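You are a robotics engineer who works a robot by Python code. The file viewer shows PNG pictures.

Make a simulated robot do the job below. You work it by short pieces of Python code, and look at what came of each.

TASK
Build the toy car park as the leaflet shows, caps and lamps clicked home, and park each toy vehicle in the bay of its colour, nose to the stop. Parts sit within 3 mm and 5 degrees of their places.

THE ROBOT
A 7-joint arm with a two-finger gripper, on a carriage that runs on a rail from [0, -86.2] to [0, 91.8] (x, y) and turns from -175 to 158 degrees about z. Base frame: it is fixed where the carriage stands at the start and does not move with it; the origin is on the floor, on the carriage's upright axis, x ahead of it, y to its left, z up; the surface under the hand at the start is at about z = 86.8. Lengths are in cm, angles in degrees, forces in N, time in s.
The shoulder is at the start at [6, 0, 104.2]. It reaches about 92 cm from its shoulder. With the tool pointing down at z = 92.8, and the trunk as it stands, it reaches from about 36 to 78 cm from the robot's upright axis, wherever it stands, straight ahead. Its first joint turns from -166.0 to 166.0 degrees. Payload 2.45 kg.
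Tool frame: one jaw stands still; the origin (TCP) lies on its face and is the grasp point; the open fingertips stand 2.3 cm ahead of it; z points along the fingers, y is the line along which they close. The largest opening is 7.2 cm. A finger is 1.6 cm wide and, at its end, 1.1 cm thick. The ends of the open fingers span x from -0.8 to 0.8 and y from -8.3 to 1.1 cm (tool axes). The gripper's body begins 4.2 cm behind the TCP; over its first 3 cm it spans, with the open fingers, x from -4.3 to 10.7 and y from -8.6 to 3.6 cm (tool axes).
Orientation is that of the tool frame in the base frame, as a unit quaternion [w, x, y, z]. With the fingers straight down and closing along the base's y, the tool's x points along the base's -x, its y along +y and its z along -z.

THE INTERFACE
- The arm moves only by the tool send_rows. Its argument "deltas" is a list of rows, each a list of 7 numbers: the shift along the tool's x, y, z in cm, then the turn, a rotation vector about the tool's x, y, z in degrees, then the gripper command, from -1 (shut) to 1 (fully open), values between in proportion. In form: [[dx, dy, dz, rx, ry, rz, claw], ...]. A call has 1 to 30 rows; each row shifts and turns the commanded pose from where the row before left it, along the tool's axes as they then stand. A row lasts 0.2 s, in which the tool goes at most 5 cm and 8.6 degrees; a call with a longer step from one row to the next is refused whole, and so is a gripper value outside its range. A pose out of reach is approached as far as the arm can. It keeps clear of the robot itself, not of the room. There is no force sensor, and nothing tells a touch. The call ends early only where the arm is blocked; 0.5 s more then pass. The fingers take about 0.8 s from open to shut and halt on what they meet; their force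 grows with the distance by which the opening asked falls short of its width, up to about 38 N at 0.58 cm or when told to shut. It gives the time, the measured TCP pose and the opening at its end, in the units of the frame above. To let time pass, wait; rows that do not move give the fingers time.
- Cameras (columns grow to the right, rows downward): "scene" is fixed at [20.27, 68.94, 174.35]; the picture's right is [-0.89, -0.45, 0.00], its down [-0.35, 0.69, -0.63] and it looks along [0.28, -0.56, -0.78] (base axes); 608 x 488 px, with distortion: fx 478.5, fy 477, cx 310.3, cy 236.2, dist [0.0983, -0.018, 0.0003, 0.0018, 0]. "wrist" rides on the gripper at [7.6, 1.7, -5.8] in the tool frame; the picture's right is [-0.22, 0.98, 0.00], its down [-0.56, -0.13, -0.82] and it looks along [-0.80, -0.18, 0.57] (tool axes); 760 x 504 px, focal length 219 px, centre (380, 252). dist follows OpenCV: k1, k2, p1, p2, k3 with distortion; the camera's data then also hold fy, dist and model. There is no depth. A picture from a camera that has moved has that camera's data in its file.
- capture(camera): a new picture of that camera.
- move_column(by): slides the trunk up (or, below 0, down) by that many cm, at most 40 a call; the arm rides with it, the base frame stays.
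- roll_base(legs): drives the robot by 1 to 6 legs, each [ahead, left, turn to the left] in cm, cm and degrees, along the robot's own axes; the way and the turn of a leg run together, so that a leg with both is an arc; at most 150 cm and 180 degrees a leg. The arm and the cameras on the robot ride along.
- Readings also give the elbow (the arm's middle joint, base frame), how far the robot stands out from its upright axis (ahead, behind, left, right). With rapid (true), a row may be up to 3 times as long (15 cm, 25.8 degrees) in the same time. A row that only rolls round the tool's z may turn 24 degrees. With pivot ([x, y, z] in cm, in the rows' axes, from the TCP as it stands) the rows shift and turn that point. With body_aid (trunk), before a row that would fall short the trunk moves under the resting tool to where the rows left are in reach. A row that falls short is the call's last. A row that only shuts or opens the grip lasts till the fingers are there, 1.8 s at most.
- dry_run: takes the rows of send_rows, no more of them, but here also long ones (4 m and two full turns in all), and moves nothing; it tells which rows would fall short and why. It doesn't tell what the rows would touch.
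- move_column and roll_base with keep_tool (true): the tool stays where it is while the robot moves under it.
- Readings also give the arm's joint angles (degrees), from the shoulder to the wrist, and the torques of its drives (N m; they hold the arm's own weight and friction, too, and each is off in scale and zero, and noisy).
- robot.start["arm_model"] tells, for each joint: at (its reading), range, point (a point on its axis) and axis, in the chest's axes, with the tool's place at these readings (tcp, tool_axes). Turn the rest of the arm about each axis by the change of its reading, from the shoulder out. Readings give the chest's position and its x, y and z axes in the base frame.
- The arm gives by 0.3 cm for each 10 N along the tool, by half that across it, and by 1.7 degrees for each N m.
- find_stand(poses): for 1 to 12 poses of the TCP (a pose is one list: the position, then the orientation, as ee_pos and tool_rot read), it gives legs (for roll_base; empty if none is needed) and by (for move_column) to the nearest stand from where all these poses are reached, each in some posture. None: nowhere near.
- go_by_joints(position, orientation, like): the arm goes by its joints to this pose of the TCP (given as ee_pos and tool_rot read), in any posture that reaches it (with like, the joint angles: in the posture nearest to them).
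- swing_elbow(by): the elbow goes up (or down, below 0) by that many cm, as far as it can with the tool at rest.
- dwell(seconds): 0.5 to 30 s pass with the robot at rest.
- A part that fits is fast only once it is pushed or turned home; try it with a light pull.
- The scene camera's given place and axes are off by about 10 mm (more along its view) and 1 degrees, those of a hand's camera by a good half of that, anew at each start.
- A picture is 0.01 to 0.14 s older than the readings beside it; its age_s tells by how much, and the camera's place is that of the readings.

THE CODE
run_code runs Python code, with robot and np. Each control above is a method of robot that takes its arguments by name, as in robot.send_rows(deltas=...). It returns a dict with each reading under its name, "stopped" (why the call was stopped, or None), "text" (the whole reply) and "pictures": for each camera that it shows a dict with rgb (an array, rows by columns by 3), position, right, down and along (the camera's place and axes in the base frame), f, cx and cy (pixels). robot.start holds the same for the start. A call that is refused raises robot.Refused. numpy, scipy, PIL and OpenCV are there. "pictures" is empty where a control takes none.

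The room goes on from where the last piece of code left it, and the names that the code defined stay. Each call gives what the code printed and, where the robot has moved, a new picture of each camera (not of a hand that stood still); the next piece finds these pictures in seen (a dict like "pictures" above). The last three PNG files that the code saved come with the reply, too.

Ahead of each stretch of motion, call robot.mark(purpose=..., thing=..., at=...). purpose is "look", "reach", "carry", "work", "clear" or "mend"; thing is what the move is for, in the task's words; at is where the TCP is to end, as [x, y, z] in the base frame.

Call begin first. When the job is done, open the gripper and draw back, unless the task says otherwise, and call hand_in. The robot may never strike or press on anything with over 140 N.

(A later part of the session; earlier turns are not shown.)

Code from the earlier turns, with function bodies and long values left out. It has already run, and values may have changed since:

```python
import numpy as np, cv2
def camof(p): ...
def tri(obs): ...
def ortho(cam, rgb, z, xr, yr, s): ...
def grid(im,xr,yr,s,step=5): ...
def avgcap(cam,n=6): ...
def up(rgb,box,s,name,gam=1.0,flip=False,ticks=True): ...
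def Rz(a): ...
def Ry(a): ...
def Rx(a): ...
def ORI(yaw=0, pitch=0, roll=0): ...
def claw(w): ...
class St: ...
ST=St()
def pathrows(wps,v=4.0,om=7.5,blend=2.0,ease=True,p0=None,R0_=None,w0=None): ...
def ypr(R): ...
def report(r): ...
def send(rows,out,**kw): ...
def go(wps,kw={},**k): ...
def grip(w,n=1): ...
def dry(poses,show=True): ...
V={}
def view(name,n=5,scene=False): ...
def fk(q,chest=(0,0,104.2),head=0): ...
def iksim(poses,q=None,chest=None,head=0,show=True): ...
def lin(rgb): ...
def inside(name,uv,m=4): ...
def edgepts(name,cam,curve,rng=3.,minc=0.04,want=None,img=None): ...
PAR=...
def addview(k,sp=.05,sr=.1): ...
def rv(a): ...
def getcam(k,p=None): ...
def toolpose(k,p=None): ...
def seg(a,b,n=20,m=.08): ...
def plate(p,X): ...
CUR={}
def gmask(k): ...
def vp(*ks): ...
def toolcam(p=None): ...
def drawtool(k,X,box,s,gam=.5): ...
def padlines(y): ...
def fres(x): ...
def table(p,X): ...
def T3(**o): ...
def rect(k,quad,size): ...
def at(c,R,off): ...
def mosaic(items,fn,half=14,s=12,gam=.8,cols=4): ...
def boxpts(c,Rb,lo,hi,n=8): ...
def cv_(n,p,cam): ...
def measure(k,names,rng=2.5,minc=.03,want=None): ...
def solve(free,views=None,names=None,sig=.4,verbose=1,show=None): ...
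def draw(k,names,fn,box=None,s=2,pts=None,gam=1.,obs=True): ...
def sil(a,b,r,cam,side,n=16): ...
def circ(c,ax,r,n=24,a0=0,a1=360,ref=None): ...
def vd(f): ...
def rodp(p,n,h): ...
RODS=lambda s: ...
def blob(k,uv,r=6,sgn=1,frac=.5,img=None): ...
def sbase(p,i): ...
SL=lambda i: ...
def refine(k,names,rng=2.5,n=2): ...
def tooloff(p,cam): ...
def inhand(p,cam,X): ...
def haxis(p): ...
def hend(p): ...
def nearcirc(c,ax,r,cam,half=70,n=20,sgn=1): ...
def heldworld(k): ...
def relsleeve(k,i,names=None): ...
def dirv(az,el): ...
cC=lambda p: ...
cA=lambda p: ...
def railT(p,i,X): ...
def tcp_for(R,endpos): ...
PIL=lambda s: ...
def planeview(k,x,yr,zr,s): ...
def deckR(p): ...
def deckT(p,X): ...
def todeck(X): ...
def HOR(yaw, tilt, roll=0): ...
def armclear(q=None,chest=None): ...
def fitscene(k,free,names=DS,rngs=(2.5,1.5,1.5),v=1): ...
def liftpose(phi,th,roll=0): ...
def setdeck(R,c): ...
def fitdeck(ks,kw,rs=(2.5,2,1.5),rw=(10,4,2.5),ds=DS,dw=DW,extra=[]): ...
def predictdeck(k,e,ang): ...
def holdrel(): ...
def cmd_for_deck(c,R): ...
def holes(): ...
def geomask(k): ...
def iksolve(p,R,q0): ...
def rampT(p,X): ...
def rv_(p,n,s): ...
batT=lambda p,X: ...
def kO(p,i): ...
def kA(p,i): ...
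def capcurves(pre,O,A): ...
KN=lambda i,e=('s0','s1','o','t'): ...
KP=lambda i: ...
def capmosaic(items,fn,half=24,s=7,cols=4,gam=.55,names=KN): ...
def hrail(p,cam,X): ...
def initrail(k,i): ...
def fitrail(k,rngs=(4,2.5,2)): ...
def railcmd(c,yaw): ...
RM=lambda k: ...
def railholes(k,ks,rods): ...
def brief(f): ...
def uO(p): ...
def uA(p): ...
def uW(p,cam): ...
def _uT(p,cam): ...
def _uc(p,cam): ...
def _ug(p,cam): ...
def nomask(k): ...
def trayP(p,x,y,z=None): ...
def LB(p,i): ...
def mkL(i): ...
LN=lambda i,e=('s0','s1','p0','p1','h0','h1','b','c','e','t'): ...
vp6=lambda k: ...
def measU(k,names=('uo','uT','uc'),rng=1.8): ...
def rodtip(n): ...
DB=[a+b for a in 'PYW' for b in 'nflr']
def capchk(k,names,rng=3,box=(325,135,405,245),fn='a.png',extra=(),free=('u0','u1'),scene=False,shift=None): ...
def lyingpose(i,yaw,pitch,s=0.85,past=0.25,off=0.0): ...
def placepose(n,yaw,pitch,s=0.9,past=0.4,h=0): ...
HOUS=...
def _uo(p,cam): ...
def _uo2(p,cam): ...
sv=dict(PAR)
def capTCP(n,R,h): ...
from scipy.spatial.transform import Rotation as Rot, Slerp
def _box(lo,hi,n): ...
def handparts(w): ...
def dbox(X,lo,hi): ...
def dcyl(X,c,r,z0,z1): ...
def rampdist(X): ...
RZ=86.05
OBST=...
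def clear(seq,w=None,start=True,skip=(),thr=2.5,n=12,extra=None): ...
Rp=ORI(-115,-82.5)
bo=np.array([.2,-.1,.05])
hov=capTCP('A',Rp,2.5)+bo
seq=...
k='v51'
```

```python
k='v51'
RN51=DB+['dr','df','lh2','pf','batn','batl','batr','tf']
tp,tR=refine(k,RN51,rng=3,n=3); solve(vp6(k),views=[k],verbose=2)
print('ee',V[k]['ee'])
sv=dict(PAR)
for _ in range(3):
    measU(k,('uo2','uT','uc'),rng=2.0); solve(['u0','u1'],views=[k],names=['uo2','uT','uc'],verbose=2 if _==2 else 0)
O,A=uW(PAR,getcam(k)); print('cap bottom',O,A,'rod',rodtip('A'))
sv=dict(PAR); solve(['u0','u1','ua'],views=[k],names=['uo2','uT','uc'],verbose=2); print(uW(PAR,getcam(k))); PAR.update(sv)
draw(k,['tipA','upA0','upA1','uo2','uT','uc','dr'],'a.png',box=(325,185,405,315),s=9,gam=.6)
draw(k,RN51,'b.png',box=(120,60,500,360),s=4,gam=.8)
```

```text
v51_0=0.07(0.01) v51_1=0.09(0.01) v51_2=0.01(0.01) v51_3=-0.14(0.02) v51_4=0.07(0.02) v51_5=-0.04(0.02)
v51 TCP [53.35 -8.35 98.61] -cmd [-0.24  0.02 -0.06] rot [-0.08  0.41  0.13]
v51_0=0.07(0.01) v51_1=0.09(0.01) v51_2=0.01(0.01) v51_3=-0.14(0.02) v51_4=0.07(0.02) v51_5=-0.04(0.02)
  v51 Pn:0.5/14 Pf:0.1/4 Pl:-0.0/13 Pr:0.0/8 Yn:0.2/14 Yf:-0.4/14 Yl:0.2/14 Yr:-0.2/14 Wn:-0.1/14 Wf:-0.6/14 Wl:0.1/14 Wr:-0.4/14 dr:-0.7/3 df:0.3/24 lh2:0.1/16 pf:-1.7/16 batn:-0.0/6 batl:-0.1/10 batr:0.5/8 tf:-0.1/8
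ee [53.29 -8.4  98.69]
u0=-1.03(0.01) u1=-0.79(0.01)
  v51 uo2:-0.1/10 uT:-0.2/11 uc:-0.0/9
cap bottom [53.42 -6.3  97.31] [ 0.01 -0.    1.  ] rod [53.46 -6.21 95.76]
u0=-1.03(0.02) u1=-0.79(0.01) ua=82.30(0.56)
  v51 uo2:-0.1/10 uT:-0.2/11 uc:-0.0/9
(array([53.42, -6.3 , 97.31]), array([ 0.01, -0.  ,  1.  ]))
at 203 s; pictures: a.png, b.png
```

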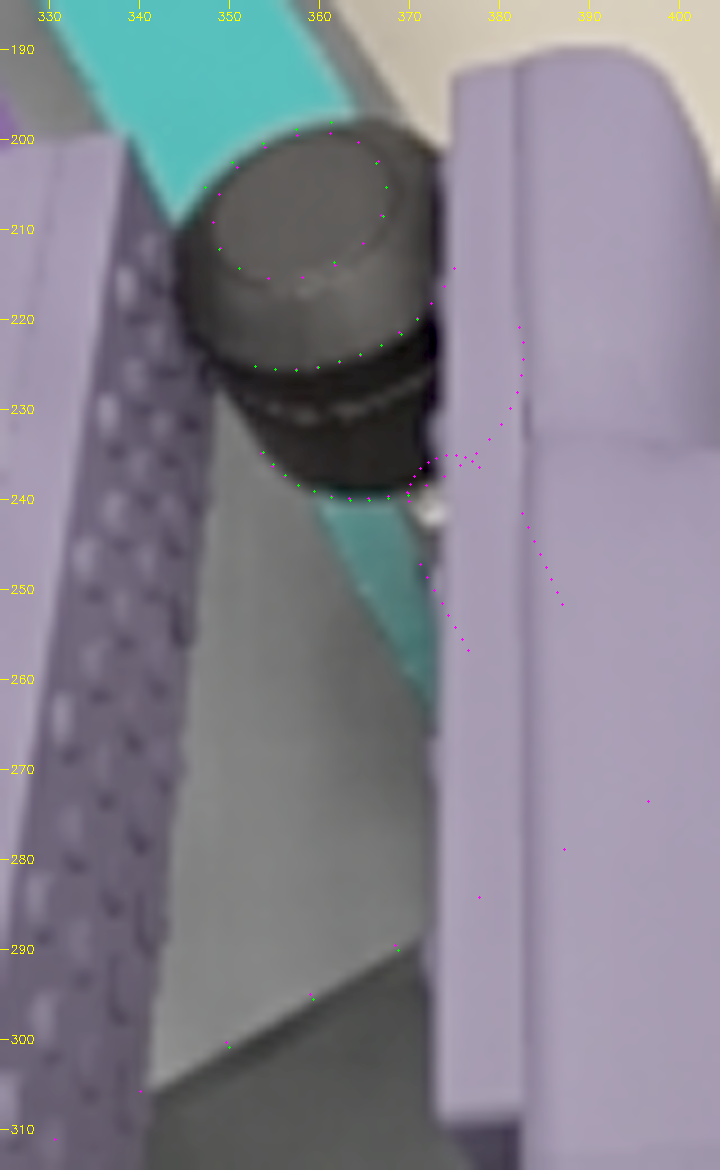

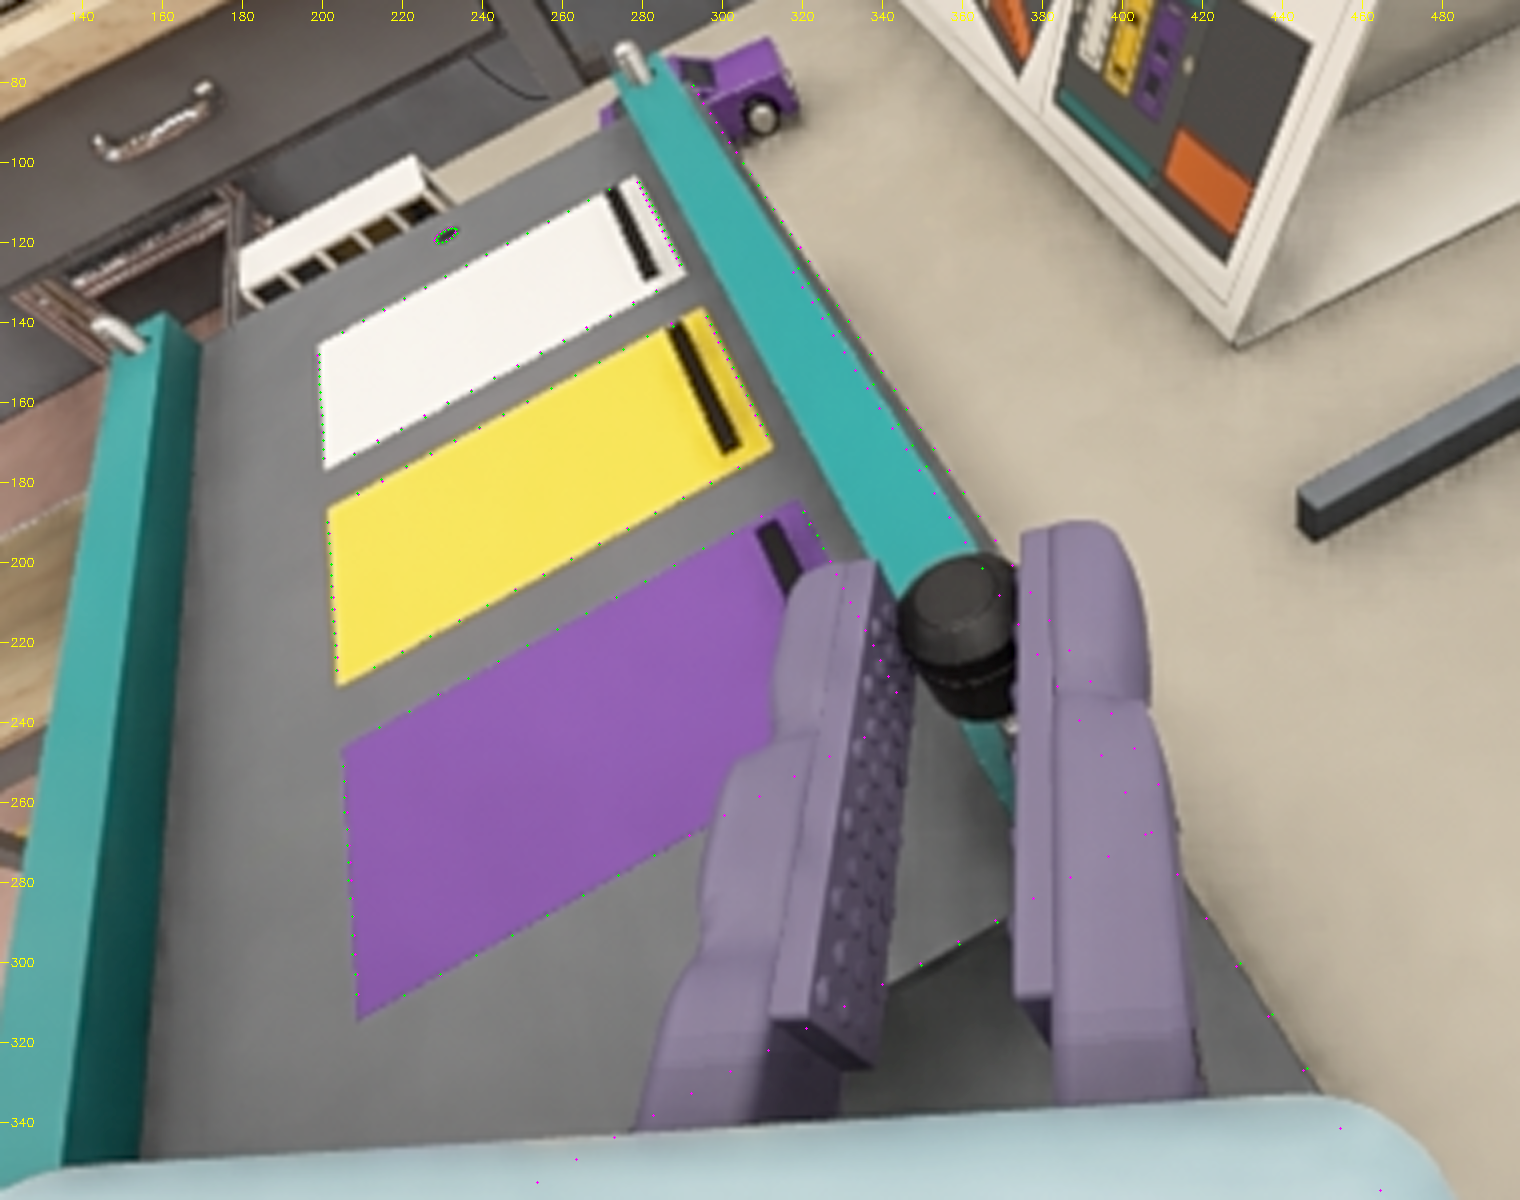

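```python
p0=ST.p.copy(); R=ST.R.copy()
d=np.array([0.06,0.08,0])
r=go([(p0+d-[0,0,1.1],R,None,0.7),(p0+d-[0,0,2.05],R,None,0.3)])
def capchk(k,names,rng=3,box=(325,185,405,295),fn='a.png',extra=(),free=('u0','u1'),scene=False,shift=None,un=('uo2','uT','uc')):
    view(k,scene=scene); addview(k,.15,.15); geomask(k)
    if shift is not None:
        for i in range(3): PAR['%s_%d'%(k,i)]=shift[i]
    tp,tR=refine(k,names,rng=rng,n=3)
    solve(vp6(k),views=[k],verbose=2)
    for _ in range(2):
        measU(k,un); solve(list(free),views=[k],names=list(un),verbose=2 if _==1 else 0)
    O,A=uW(PAR,getcam(k)); print('cap bottom',O,'axis',A,'ee',V[k]['ee'])
    draw(k,list(un)+list(extra),fn,box=box,s=10,gam=.7)
    return O
O=capchk('v52',RN51)
```

```text
t 204.3 ee [53.4  -8.26 96.59] err [-0.26  0.03 -0.03] rerr [-0.01  0.29  0.16] w 1.56 stop None
   q [-59.4, 65.0, -57.1, 122.8, 98.2, 134.7, -5.5] tq [0.07, -21.29, -7.29, -2.16, 0.79, 1.16, 0.06] chest [-0.04, -37.59, 104.27]
v52_0=-0.00(0.01) v52_1=0.08(0.01) v52_2=0.12(0.01) v52_3=-0.05(0.02) v52_4=0.03(0.01) v52_5=-0.08(0.01)
v52 TCP [53.43 -8.23 96.53] -cmd [-0.23  0.06 -0.09] rot [-0.08  0.34  0.17]
v52_0=-0.00(0.01) v52_1=0.08(0.01) v52_2=0.12(0.01) v52_3=-0.05(0.02) v52_4=0.03(0.01) v52_5=-0.08(0.01)
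  v52 Pn:0.4/14 Pf:0.1/9 Pl:0.1/14 Pr:0.0/11 Yn:0.2/14 Yf:-0.3/14 Yl:0.2/14 Yr:-0.2/14 Wn:-0.1/14 Wf:-0.5/14 Wl:0.1/14 Wr:-0.4/14 dr:-0.5/4 df:0.4/25 lh2:-0.0/16 pf:-1.4/7 batn:0.0/6 batl:0.1/5 tf:-0.1/6
u0=-1.03(0.01) u1=-0.79(0.01)
  v52 uo2:0.0/11 uT:-0.2/10 uc:-0.0/9
cap bottom [53.5  -6.18 95.23] axis [ 0. -0.  1.] ee [53.4  -8.26 96.59]
at 204 s; pictures: scene, wrist, a.png
```

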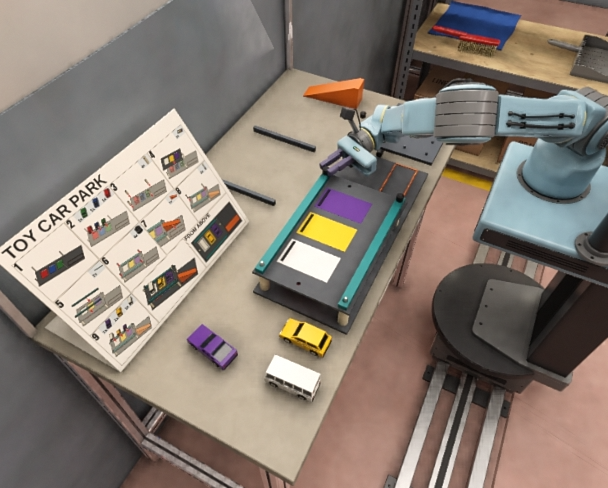

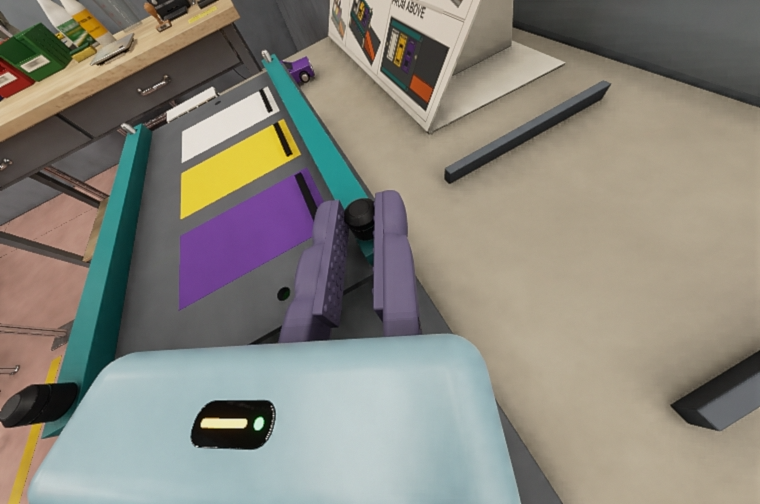

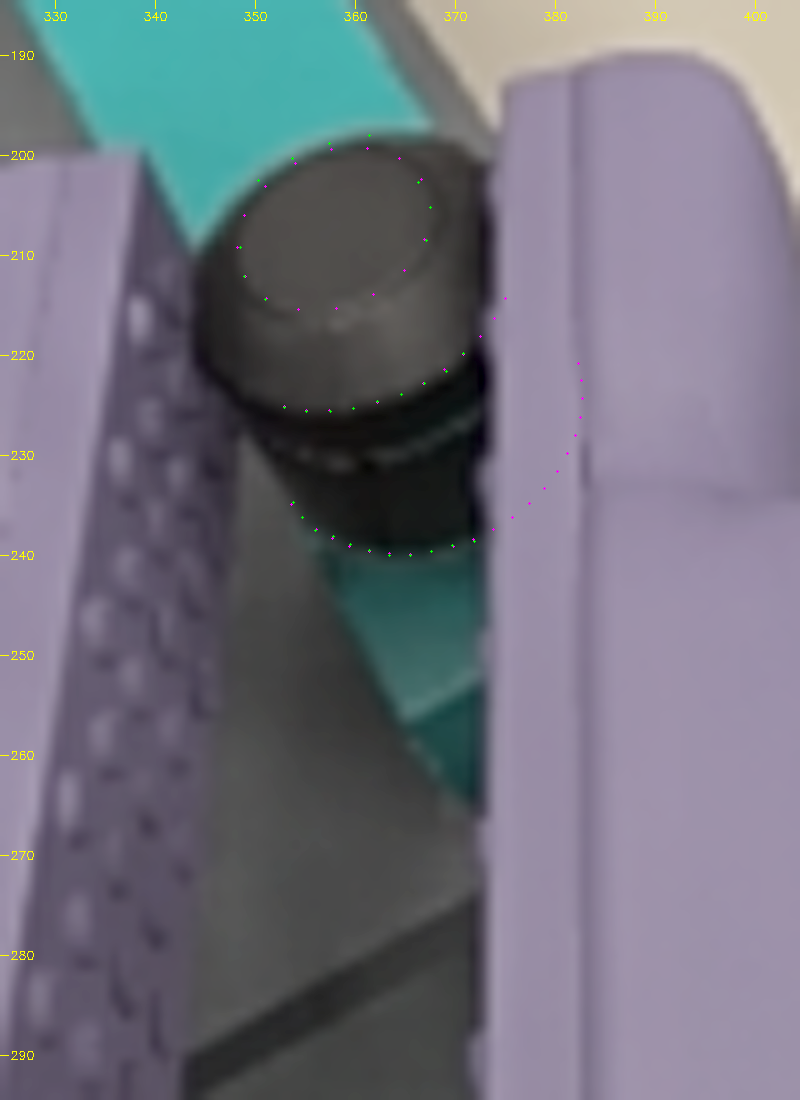

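```python
p1=ST.p.copy()
robot.mark(purpose='work',thing='cap',at=list(np.round(p1-[0,0,.41],2)))
r=go([(p1+[-0.02,-0.02,-0.74],R,None,0.2)])
O=capchk('v53',RN51,free=('u0','u1','ua'))
```

```text
t 205.6 ee [53.47 -8.29 96.25] err [-0.17  0.02  0.37] rerr [ 0.58 -0.2   0.06] w 1.56 stop None
   q [-58.9, 65.4, -56.1, 122.7, 98.4, 135.7, -6.9] tq [0.61, -15.72, -5.45, -0.56, -0.28, -0.9, 0.03] chest [-0.08, -37.6, 104.28]
v53_0=0.13(0.01) v53_1=0.03(0.01) v53_2=-0.01(0.01) v53_3=-0.04(0.02) v53_4=0.04(0.01) v53_5=-0.03(0.01)
v53 TCP [53.41 -8.21 96.17] -cmd [-0.23  0.1   0.29] rot [ 0.49 -0.13  0.16]
v53_0=0.13(0.01) v53_1=0.03(0.01) v53_2=-0.01(0.01) v53_3=-0.04(0.02) v53_4=0.04(0.01) v53_5=-0.03(0.01)
  v53 Pn:0.5/14 Pf:0.1/9 Pl:0.1/14 Pr:0.1/11 Yn:0.2/14 Yf:-0.3/14 Yl:0.2/14 Yr:-0.1/14 Wn:-0.1/14 Wf:-0.5/14 Wl:0.1/14 Wr:-0.5/13 dr:-0.4/5 df:0.4/30 lh2:-0.0/16 pf:-1.3/7 batn:0.0/6 batl:0.1/4 tf:-0.1/6
u0=-1.05(0.02) u1=-0.80(0.01) ua=82.72(0.54)
  v53 uo2:-0.1/10 uT:-0.1/10 uc:-0.0/9
cap bottom [53.49 -6.14 94.88] axis [-0. -0.  1.] ee [53.47 -8.29 96.25]
at 206 s; pictures: scene, wrist, a.png
```

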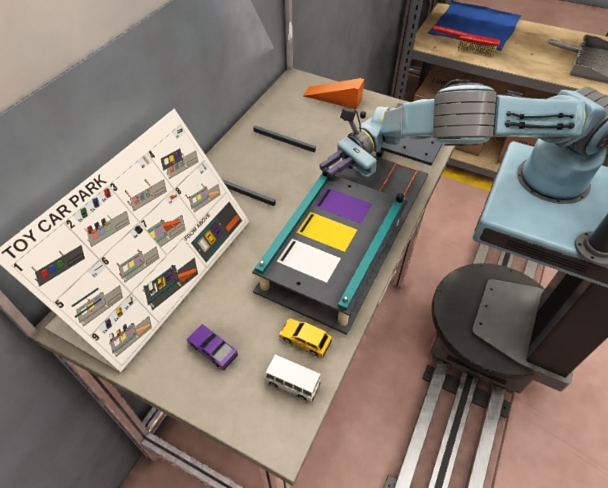

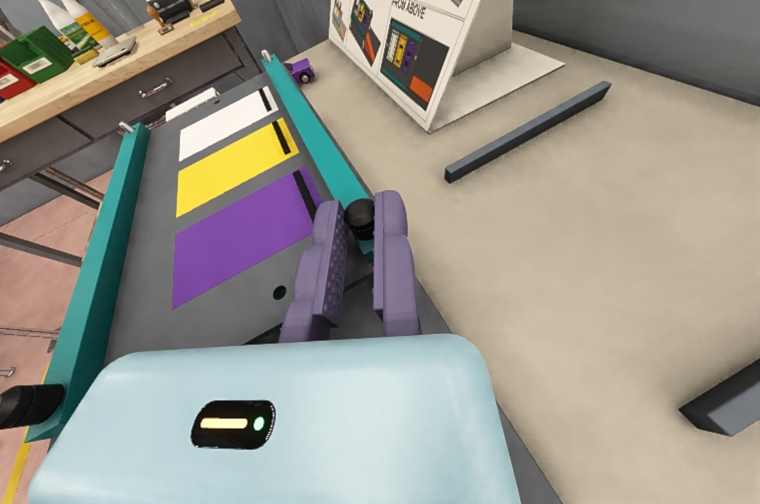

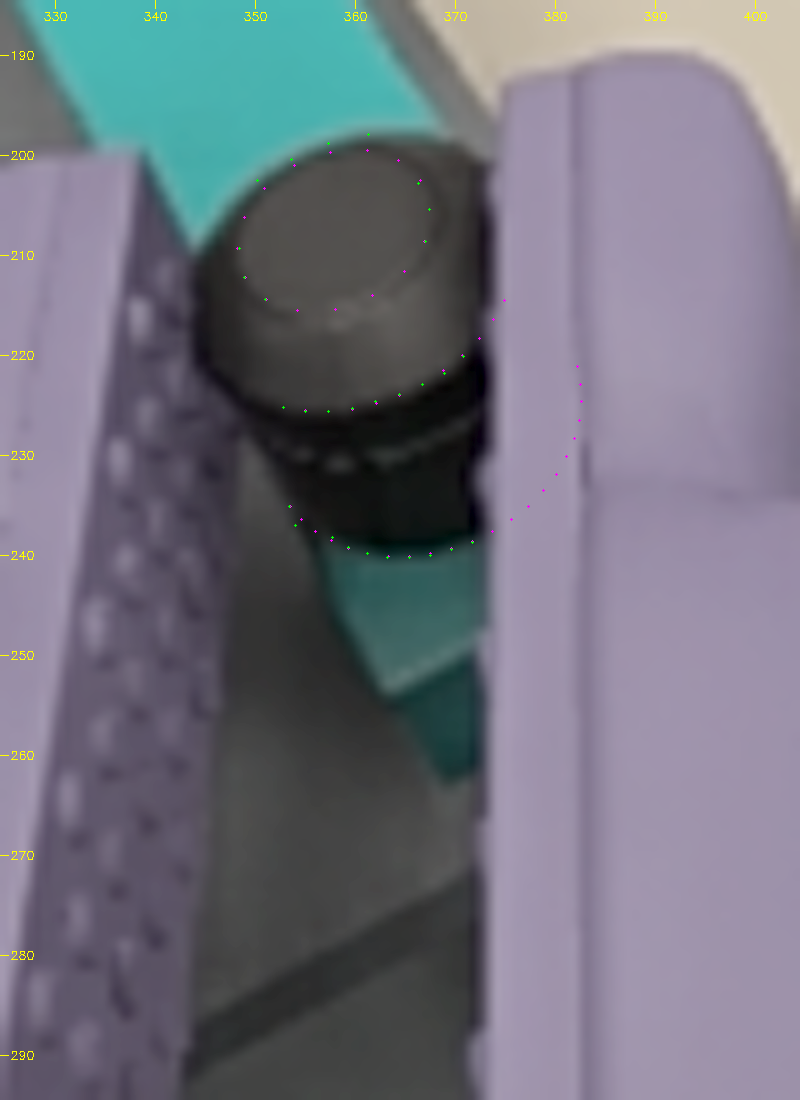

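```python
pp=ST.p.copy(); seatz=p1[2]-0.36
r=go([(np.array([pp[0],pp[1],seatz+0.22]),R,None,0.3)])
O=capchk('v54',RN51,free=('u0','u1','ua'))
```

```text
t 206.6 ee [53.47 -8.27 96.28] err [-0.17  0.04 -0.2 ] rerr [-0.25  0.04 -0.  ] w 1.56 stop None
   q [-59.3, 65.1, -56.6, 122.9, 98.6, 134.5, -6.0] tq [-1.07, -24.25, -8.4, -1.83, 0.91, 1.84, 0.12] chest [0.0, -37.58, 104.25]
v54_0=0.11(0.01) v54_1=0.00(0.01) v54_2=0.05(0.01) v54_3=0.01(0.02) v54_4=0.06(0.01) v54_5=0.01(0.01)
v54 TCP [53.41 -8.2  96.2 ] -cmd [-0.23  0.11 -0.28] rot [-0.23  0.01  0.03]
v54_0=0.11(0.01) v54_1=0.00(0.01) v54_2=0.05(0.01) v54_3=0.01(0.02) v54_4=0.06(0.01) v54_5=0.01(0.01)
  v54 Pn:0.5/14 Pf:0.1/9 Pl:0.0/14 Pr:0.1/11 Yn:0.2/14 Yf:-0.3/14 Yl:0.2/14 Yr:-0.2/14 Wn:-0.1/14 Wf:-0.5/14 Wl:0.1/14 Wr:-0.4/14 dr:-0.5/4 df:0.4/27 lh2:-0.0/16 pf:-1.4/6 batn:0.1/6 batl:0.1/4 tf:-0.1/6
u0=-1.03(0.02) u1=-0.79(0.01) ua=81.85(0.61)
  v54 uo2:-0.1/10 uT:-0.2/11 uc:-0.0/9
cap bottom [53.5  -6.16 94.9 ] axis [-0.   -0.01  1.  ] ee [53.47 -8.27 96.28]
at 207 s; pictures: scene, wrist, a.png
```

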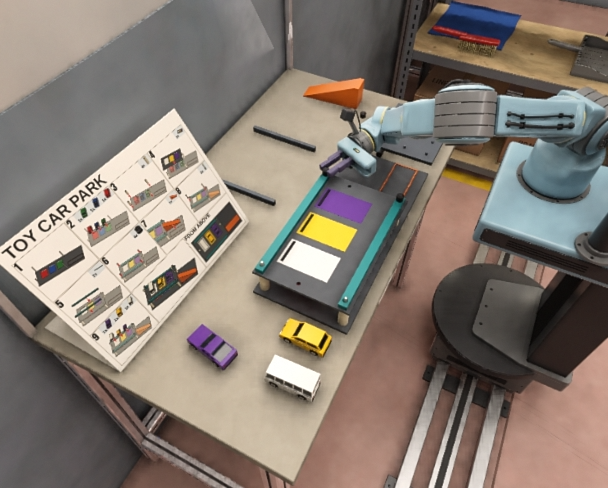

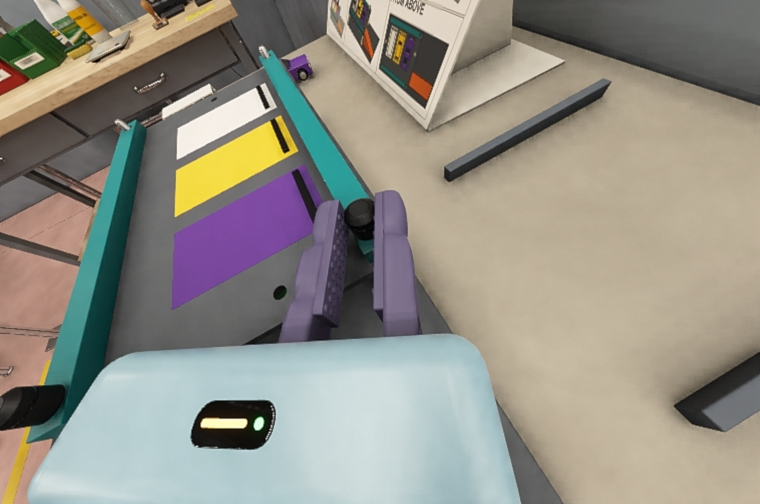

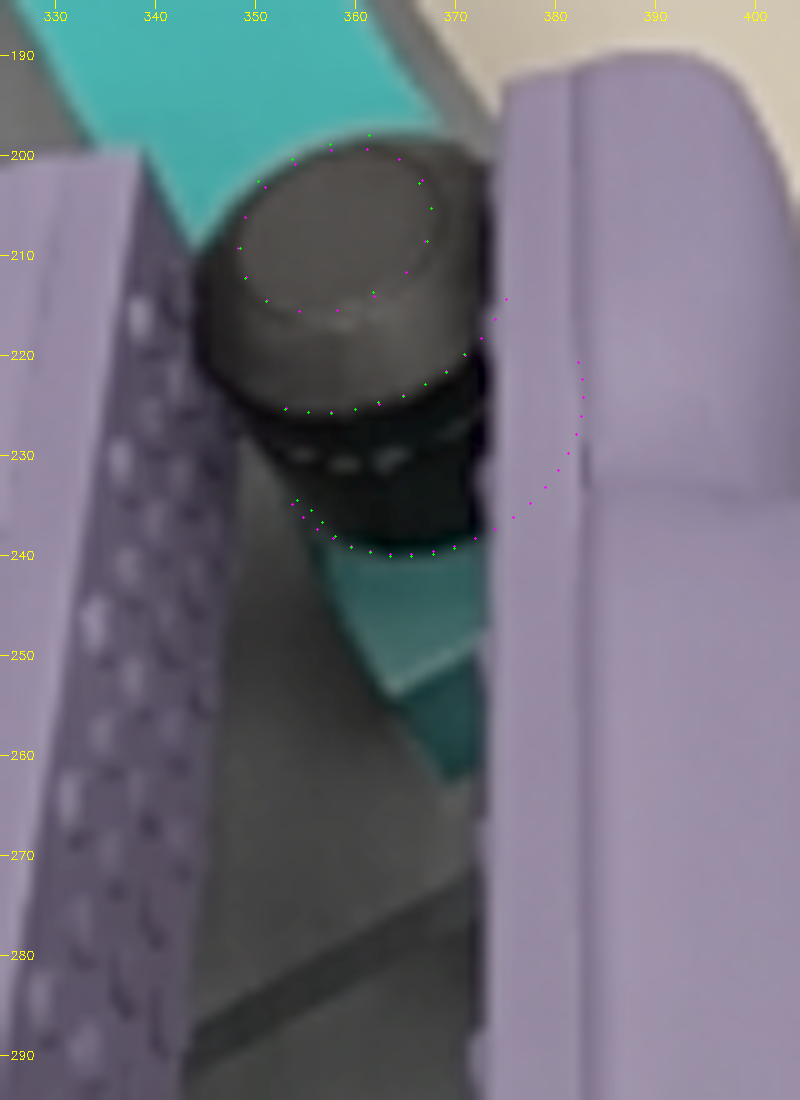

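```python
print(kO(PAR,4),PAR['k4a'])
for kk in ['v45','g10']: measure(kk,KN(4,('s0','s1','o','T')),rng=2)
solve(['k4x','k4y','k4a'],views=['v45','g10','v12'],names=KN(4,('s0','s1','o','t','T','c')),verbose=2)
for yaw,pit in [(94,7),(89,4),(89,0),(86,3)]:
    p4,R4=lyingpose(4,yaw,pit,s=1.03,past=.42,off=0.0)
    p4o,_=lyingpose(4,yaw,pit,s=1.03,past=.42,off=0.45)
    print(yaw,pit,p4); clear([(p4o+[0,0,6],R4),(p4o,R4),(p4,R4)],w=2.6,start=False)
capmosaic([('v45',4),('g10',4)],'a.png',half=22,s=12,cols=2)
```

```text
[ 47.57 -26.98  86.83] -86.18237694673229
k4x=47.59(0.01) k4y=-26.98(0.01) k4a=-86.22(0.91)
  v12 k4s0:-0.1/7 k4s1:0.5/8 k4o:-0.5/14
  v45 k4s0:-0.2/7 k4s1:0.0/8 k4t:0.0/10 k4o:-0.1/14 k4T:-0.1/14
  g10 k4s0:-0.0/6 k4s1:0.1/8 k4t:-0.0/10 k4o:-0.0/12 k4T:-0.3/15
94 7 [ 46.88 -28.29  88.7 ]
fing-table 0.27@1.0; cam-L2 0.35@2.0; fing-plate 0.75@2.0; body-L1 0.92@2.0; fing-tray 1.04@1.0; flange-L1 1.96@1.0; fing-L1 2.26@0.9
89 4 [ 46.86 -28.12  88.71]
fing-table 0.31@1.0; fing-plate 0.94@1.0; cam-L2 1.05@2.0; fing-tray 1.18@2.0; body-L1 1.20@0.9; flange-L1 2.17@1.0; fing-L1 2.42@0.9
89 0 [ 46.86 -27.99  88.71]
fing-table 0.36@1.0; fing-plate 0.96@1.0; cam-L2 1.04@2.0; fing-tray 1.19@2.0; body-L1 1.62@0.9; cam-L1 2.31@2.0; flange-L1 2.47@1.8
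86 3 [ 46.86 -28.05  88.71]
fing-table 0.32@1.0; fing-plate 0.82@1.0; fing-tray 1.03@2.0; body-L1 1.25@1.3; cam-L2 1.55@2.0; flange-L1 2.24@1.8; fing-L1 2.45@0.9
at 207 s; pictures: a.png
```

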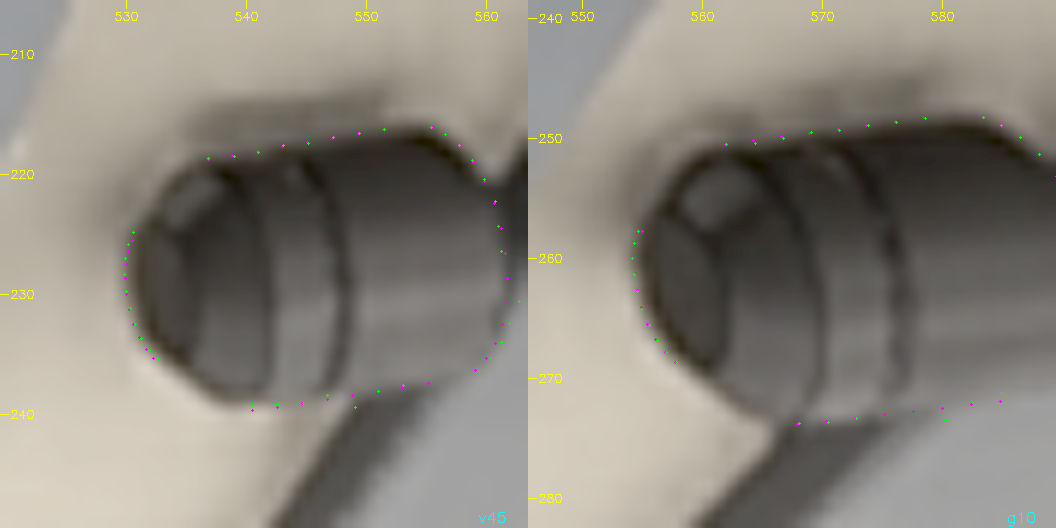

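```python
R=ST.R.copy(); pp=ST.p.copy(); pp[2]=seatz+0.02
p4,R4=lyingpose(4,89,2,s=1.03,past=.42,off=0.45)
bo=np.array([.15,-.05,.05])
pre=p4+bo+[0,0,3.8]
a=pp+R[:,1]*0.25+[0,0,0.3]; b=a+[0,0,2.2]-R[:,2]*0.8
seq=[(b+[0,-1.5,2.5],ORI(-100,-70),2.6),((54,-17,103),ORI(-35,-32),2.6),((49,-24,101),ORI(45,-4),2.6),(pre+[0,0.5,3.5],ORI(86,2),2.6),(pre,R4,2.6)]
clear([(a,R),(b,R)]+seq,w=2.6,skip=('capA',)); iksim([(s[0],s[1]) for s in seq])
robot.mark(purpose='clear',thing='cap',at=list(np.round(b,2)))
r=go([(pp,R,None,0.3)])
r=grip(2.6)
r=go([(a,R,2.6,0.5),(b,R,2.6)])
robot.mark(purpose='reach',thing='cap',at=list(np.round(p4,2)))
r=go(seq)
k='v55'; view(k,scene=True); V['S16']=dict(rgb=V[k]['scene']); addview(k,.15,.15); geomask(k)
draw(k,KN(4)+['batn','batl','batr','pf','pr','prb','pn','yl','yf','df','dr','drb']+LN(1),'a.png',s=2,obs=False,gam=.8)
up(V[k]['scene'],(290,40,470,220),5,'b.png',gam=.8)
```

```text
fing-railF 0.62@0.0; body-deck 1.62@0.0; fing-deck 1.78@0.0
[ 53.53 -10.64 101.38] [-100.  -70.   -0.] q [-55.  57. -63. 116.  72. 131.  -4.] elb [ 29. -11. 125.] err 0.0 
[ 54. -17. 103.] [-35. -32.  -0.] q [-45.  50. -54.  84.  11. 121. -23.] elb [ 31. -17. 128.] err 0.0 
[ 49. -24. 101.] [45. -4. -0.] q [-54.  33. -49. 110.  11.  63. -71.] elb [ 23. -20. 137.] err 0.0 
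[ 46.56 -27.6   96.06] [86.  2.  0.] q [ -38.   28.  -31.  122.   17.   42. -111.] elb [ 25. -26. 138.] err 0.0 
[ 46.56 -28.1   92.56] [89.  2. -0.] q [ -33.   32.  -27.  123.   23.   36. -116.] elb [ 27. -26. 137.] err 0.0 
t 207.3 ee [53.47 -8.28 96.27] err [-0.17  0.03 -0.01] rerr [-0.06  0.06  0.17] w 1.56 stop None
   q [-59.2, 65.2, -56.5, 122.8, 98.5, 134.6, -6.1] tq [0.18, -22.04, -6.96, -1.66, 0.66, 1.12, 0.04] chest [-0.05, -37.6, 104.28]
t 208.1 ee [53.49 -8.33 96.27] err [-0.15 -0.02 -0.01] rerr [-0.09 -0.05  0.07] w 2.55 stop None
   q [-59.1, 65.1, -56.5, 122.8, 98.5, 134.7, -6.2] tq [-0.63, -21.8, -6.5, -1.42, 0.36, 1.04, 0.06] chest [-0.02, -37.59, 104.27]
t 209.2 ee [53.25 -9.18 98.71] err [-0.28 -0.04 -0.17] rerr [-0.06  0.06  0.17] w 2.55 stop None
   q [-59.6, 62.6, -59.1, 124.1, 95.5, 135.0, -5.3] tq [0.32, -20.93, -7.31, -2.52, 0.76, 1.1, 0.08] chest [0.03, -37.58, 104.32]
t 216.8 ee [ 46.23 -28.1   92.57] err [-0.33  0.    0.01] rerr [0.03 0.1  0.03] w 2.55 stop None
   q [-32.9, 31.6, -26.4, 123.8, 22.1, 35.8, -115.5] tq [0.24, -17.17, -2.34, -5.4, 0.14, -0.17, -0.04] chest [-0.02, -37.56, 104.3]
at 217 s; pictures: scene, wrist, a.png, b.png
```

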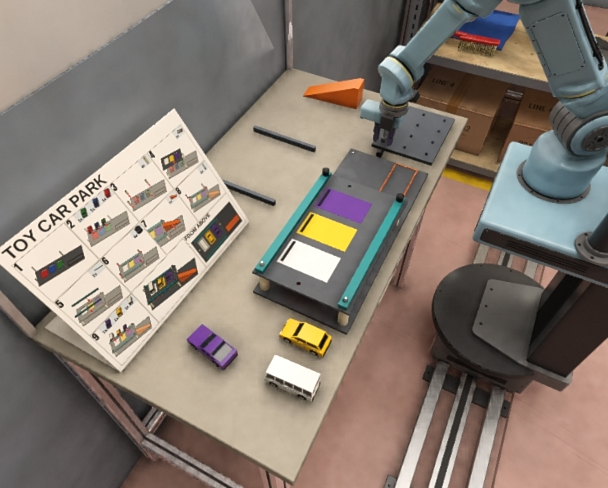

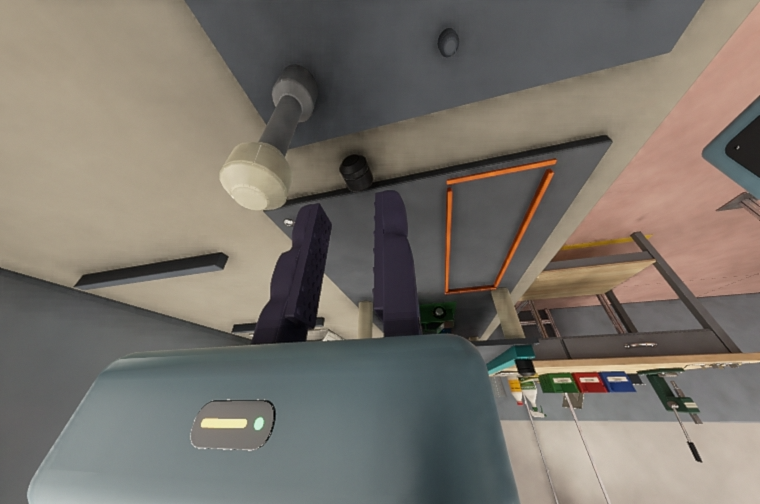

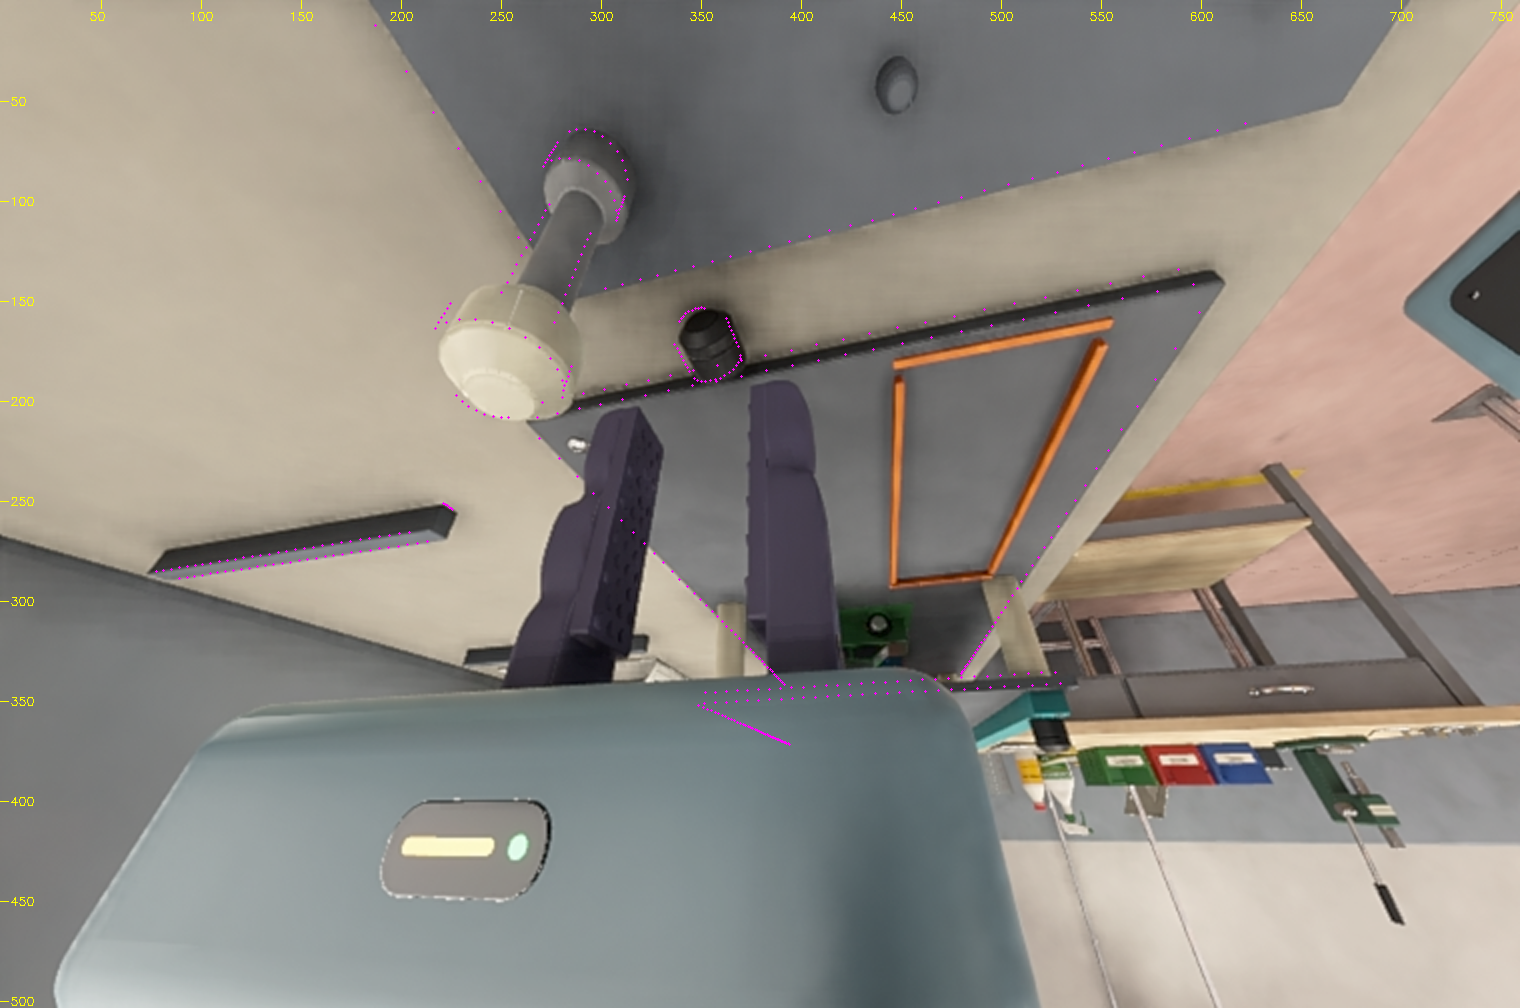

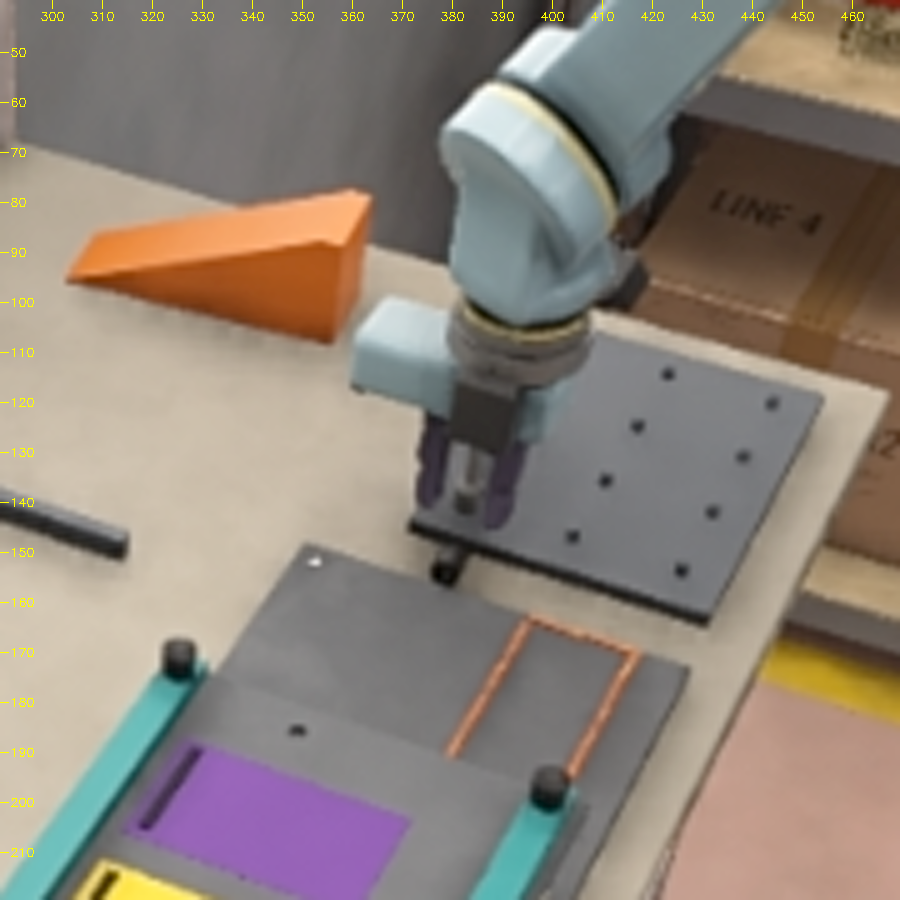

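```python
k='v55'
PAR['v55_0']=0.13
RN55=['batn','batl','batr','pf','pr','prb','pn','yl','yf','yn','tn','tf']+LN(1,('s0','s1','p0','p1','h0','h1','e','b'))
tp,tR=refine(k,RN55,rng=3.5,n=3); solve(vp6(k),views=[k],verbose=2)
print('ee',V[k]['ee'])
for _ in range(3):
    measure(k,KN(4,('s0','s1','o','T','c')),rng=2.5 if _==0 else 2)
    solve(['k4x','k4y','k4a'],names=KN(4,('s0','s1','o','T','c','t')),views=[k,'v45','g10'],verbose=2 if _==2 else 0)
print('cap in tool',(kO(PAR,4)-tp)@tR,kA(PAR,4)@tR)
draw(k,KN(4,('s0','s1','o','T','c')),'a.png',box=(325,140,385,200),s=14,gam=.55)
draw(k,RN55,'b.png',box=(150,0,720,340),s=2.6,gam=.8)
```

```text
v55_0=0.21(0.01) v55_1=-0.02(0.00) v55_2=-0.07(0.01) v55_3=-0.11(0.03) v55_4=0.02(0.01) v55_5=0.21(0.02)
v55 TCP [ 46.25 -28.1   92.59] -cmd [-0.32 -0.    0.03] rot [-0.13  0.12  0.27]
v55_0=0.21(0.01) v55_1=-0.02(0.00) v55_2=-0.07(0.01) v55_3=-0.11(0.03) v55_4=0.02(0.01) v55_5=0.21(0.02)
  v55 batn:-0.2/6 batl:-0.1/30 batr:-0.0/30 pf:0.3/12 pr:-0.4/19 prb:1.2/21 pn:-0.1/32 yl:0.1/28 yf:-0.0/7 tn:0.2/18 tf:-0.0/18 L1s0:0.3/7 L1p0:0.4/9 L1p1:-0.6/11 L1h0:-0.6/5 L1h1:0.1/6 L1e:-0.0/10 L1b:-0.1/5
ee [ 46.23 -28.1   92.57]
k4x=47.59(0.01) k4y=-26.98(0.00) k4a=-86.11(0.71)
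  v45 k4s0:-0.2/7 k4s1:0.1/8 k4t:-0.0/10 k4o:-0.0/14 k4T:-0.1/14
  g10 k4s0:-0.0/6 k4s1:0.1/8 k4t:-0.1/10 k4o:0.1/12 k4T:-0.4/15
  v55 k4s0:-0.4/8 k4s1:0.1/8 k4o:-0.8/10 k4T:-0.5/12 k4c:0.1/14
cap in tool [-0.96 -1.34  5.79] [ 1.   -0.08 -0.03]
at 217 s; pictures: a.png, b.png
```

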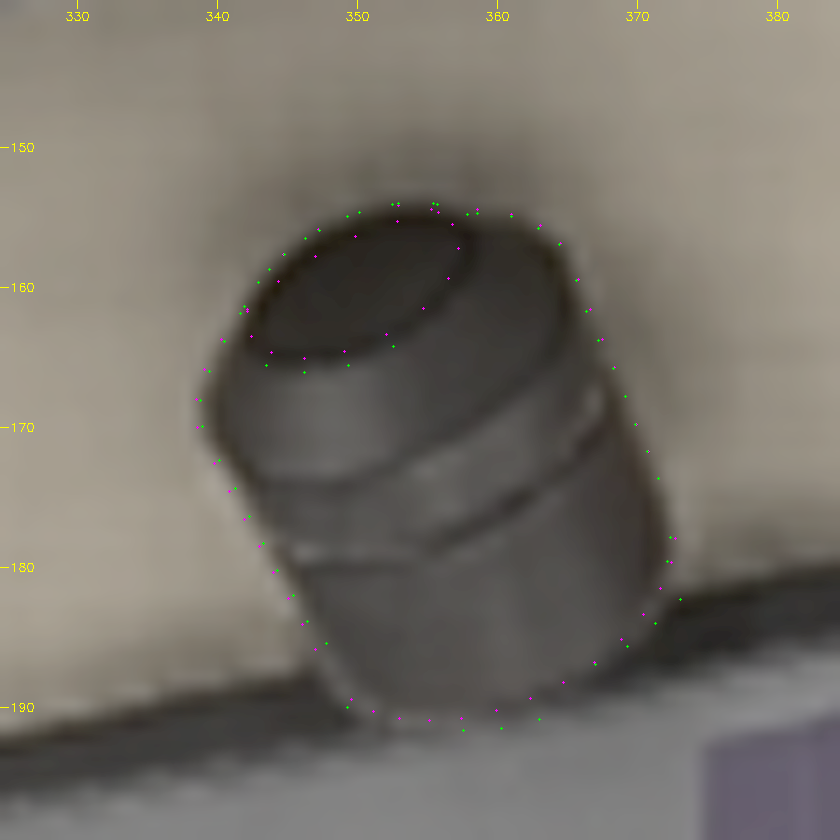

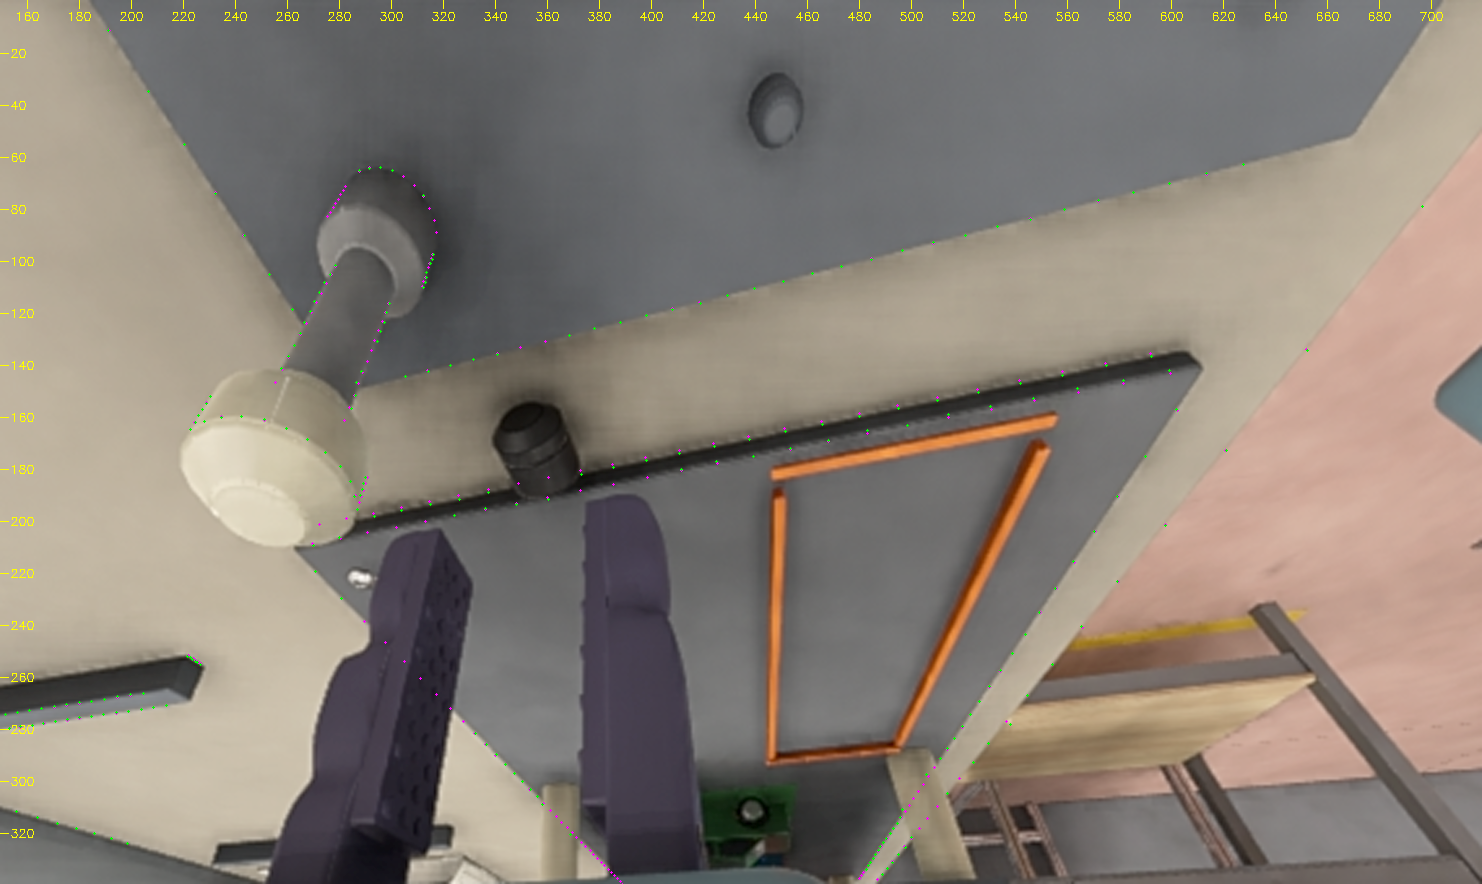

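```python
off=ST.p-tp
pf_,Rf=lyingpose(4,89,2,s=1.03,past=.42,off=0.03)
pm,_=lyingpose(4,89,2,s=1.03,past=.42,off=0.40)
clear([(pm+[0,0,.5],Rf),(pf_,Rf)],w=2.6,start=False)
r=go([(pm+off+[0,0,0.5],Rf,2.6,1.6),(pf_+off,Rf,2.35,0.5)])
r=grip(0.9)
k='g12'; view(k,scene=True); addview(k,.15,.15); geomask(k)
for i in range(6): PAR['g12_%d'%i]=0
draw(k,RN55,'c.png',s=2,gam=.8,obs=False)
print(V[k]['ee'])
```

```text
fing-table 0.34@1.0; fing-plate 0.95@0.3; cam-L2 1.06@1.0; fing-tray 1.20@1.0; body-L1 1.41@0.0; flange-L1 2.31@1.0
t 218.6 ee [ 46.86 -28.11  88.69] err [-0.28 -0.06  0.01] rerr [-0.05  0.18  0.03] w 2.33 stop None
   q [-29.9, 36.8, -22.9, 123.3, 28.8, 30.8, -119.0] tq [0.33, -18.8, -2.45, -4.4, 0.06, -0.15, -0.05] chest [-0.01, -37.56, 104.32]
t 219.8 ee [ 46.87 -28.11  88.7 ] err [-0.27 -0.06  0.02] rerr [-0.05  0.18  0.03] w 1.56 stop None
   q [-29.9, 36.8, -22.9, 123.3, 28.8, 30.8, -119.0] tq [-0.09, -18.68, -2.51, -3.87, 0.07, -0.11, -0.06] chest [-0.01, -37.56, 104.32]
[ 46.87 -28.11  88.7 ]
at 220 s; pictures: scene, wrist, c.png
```

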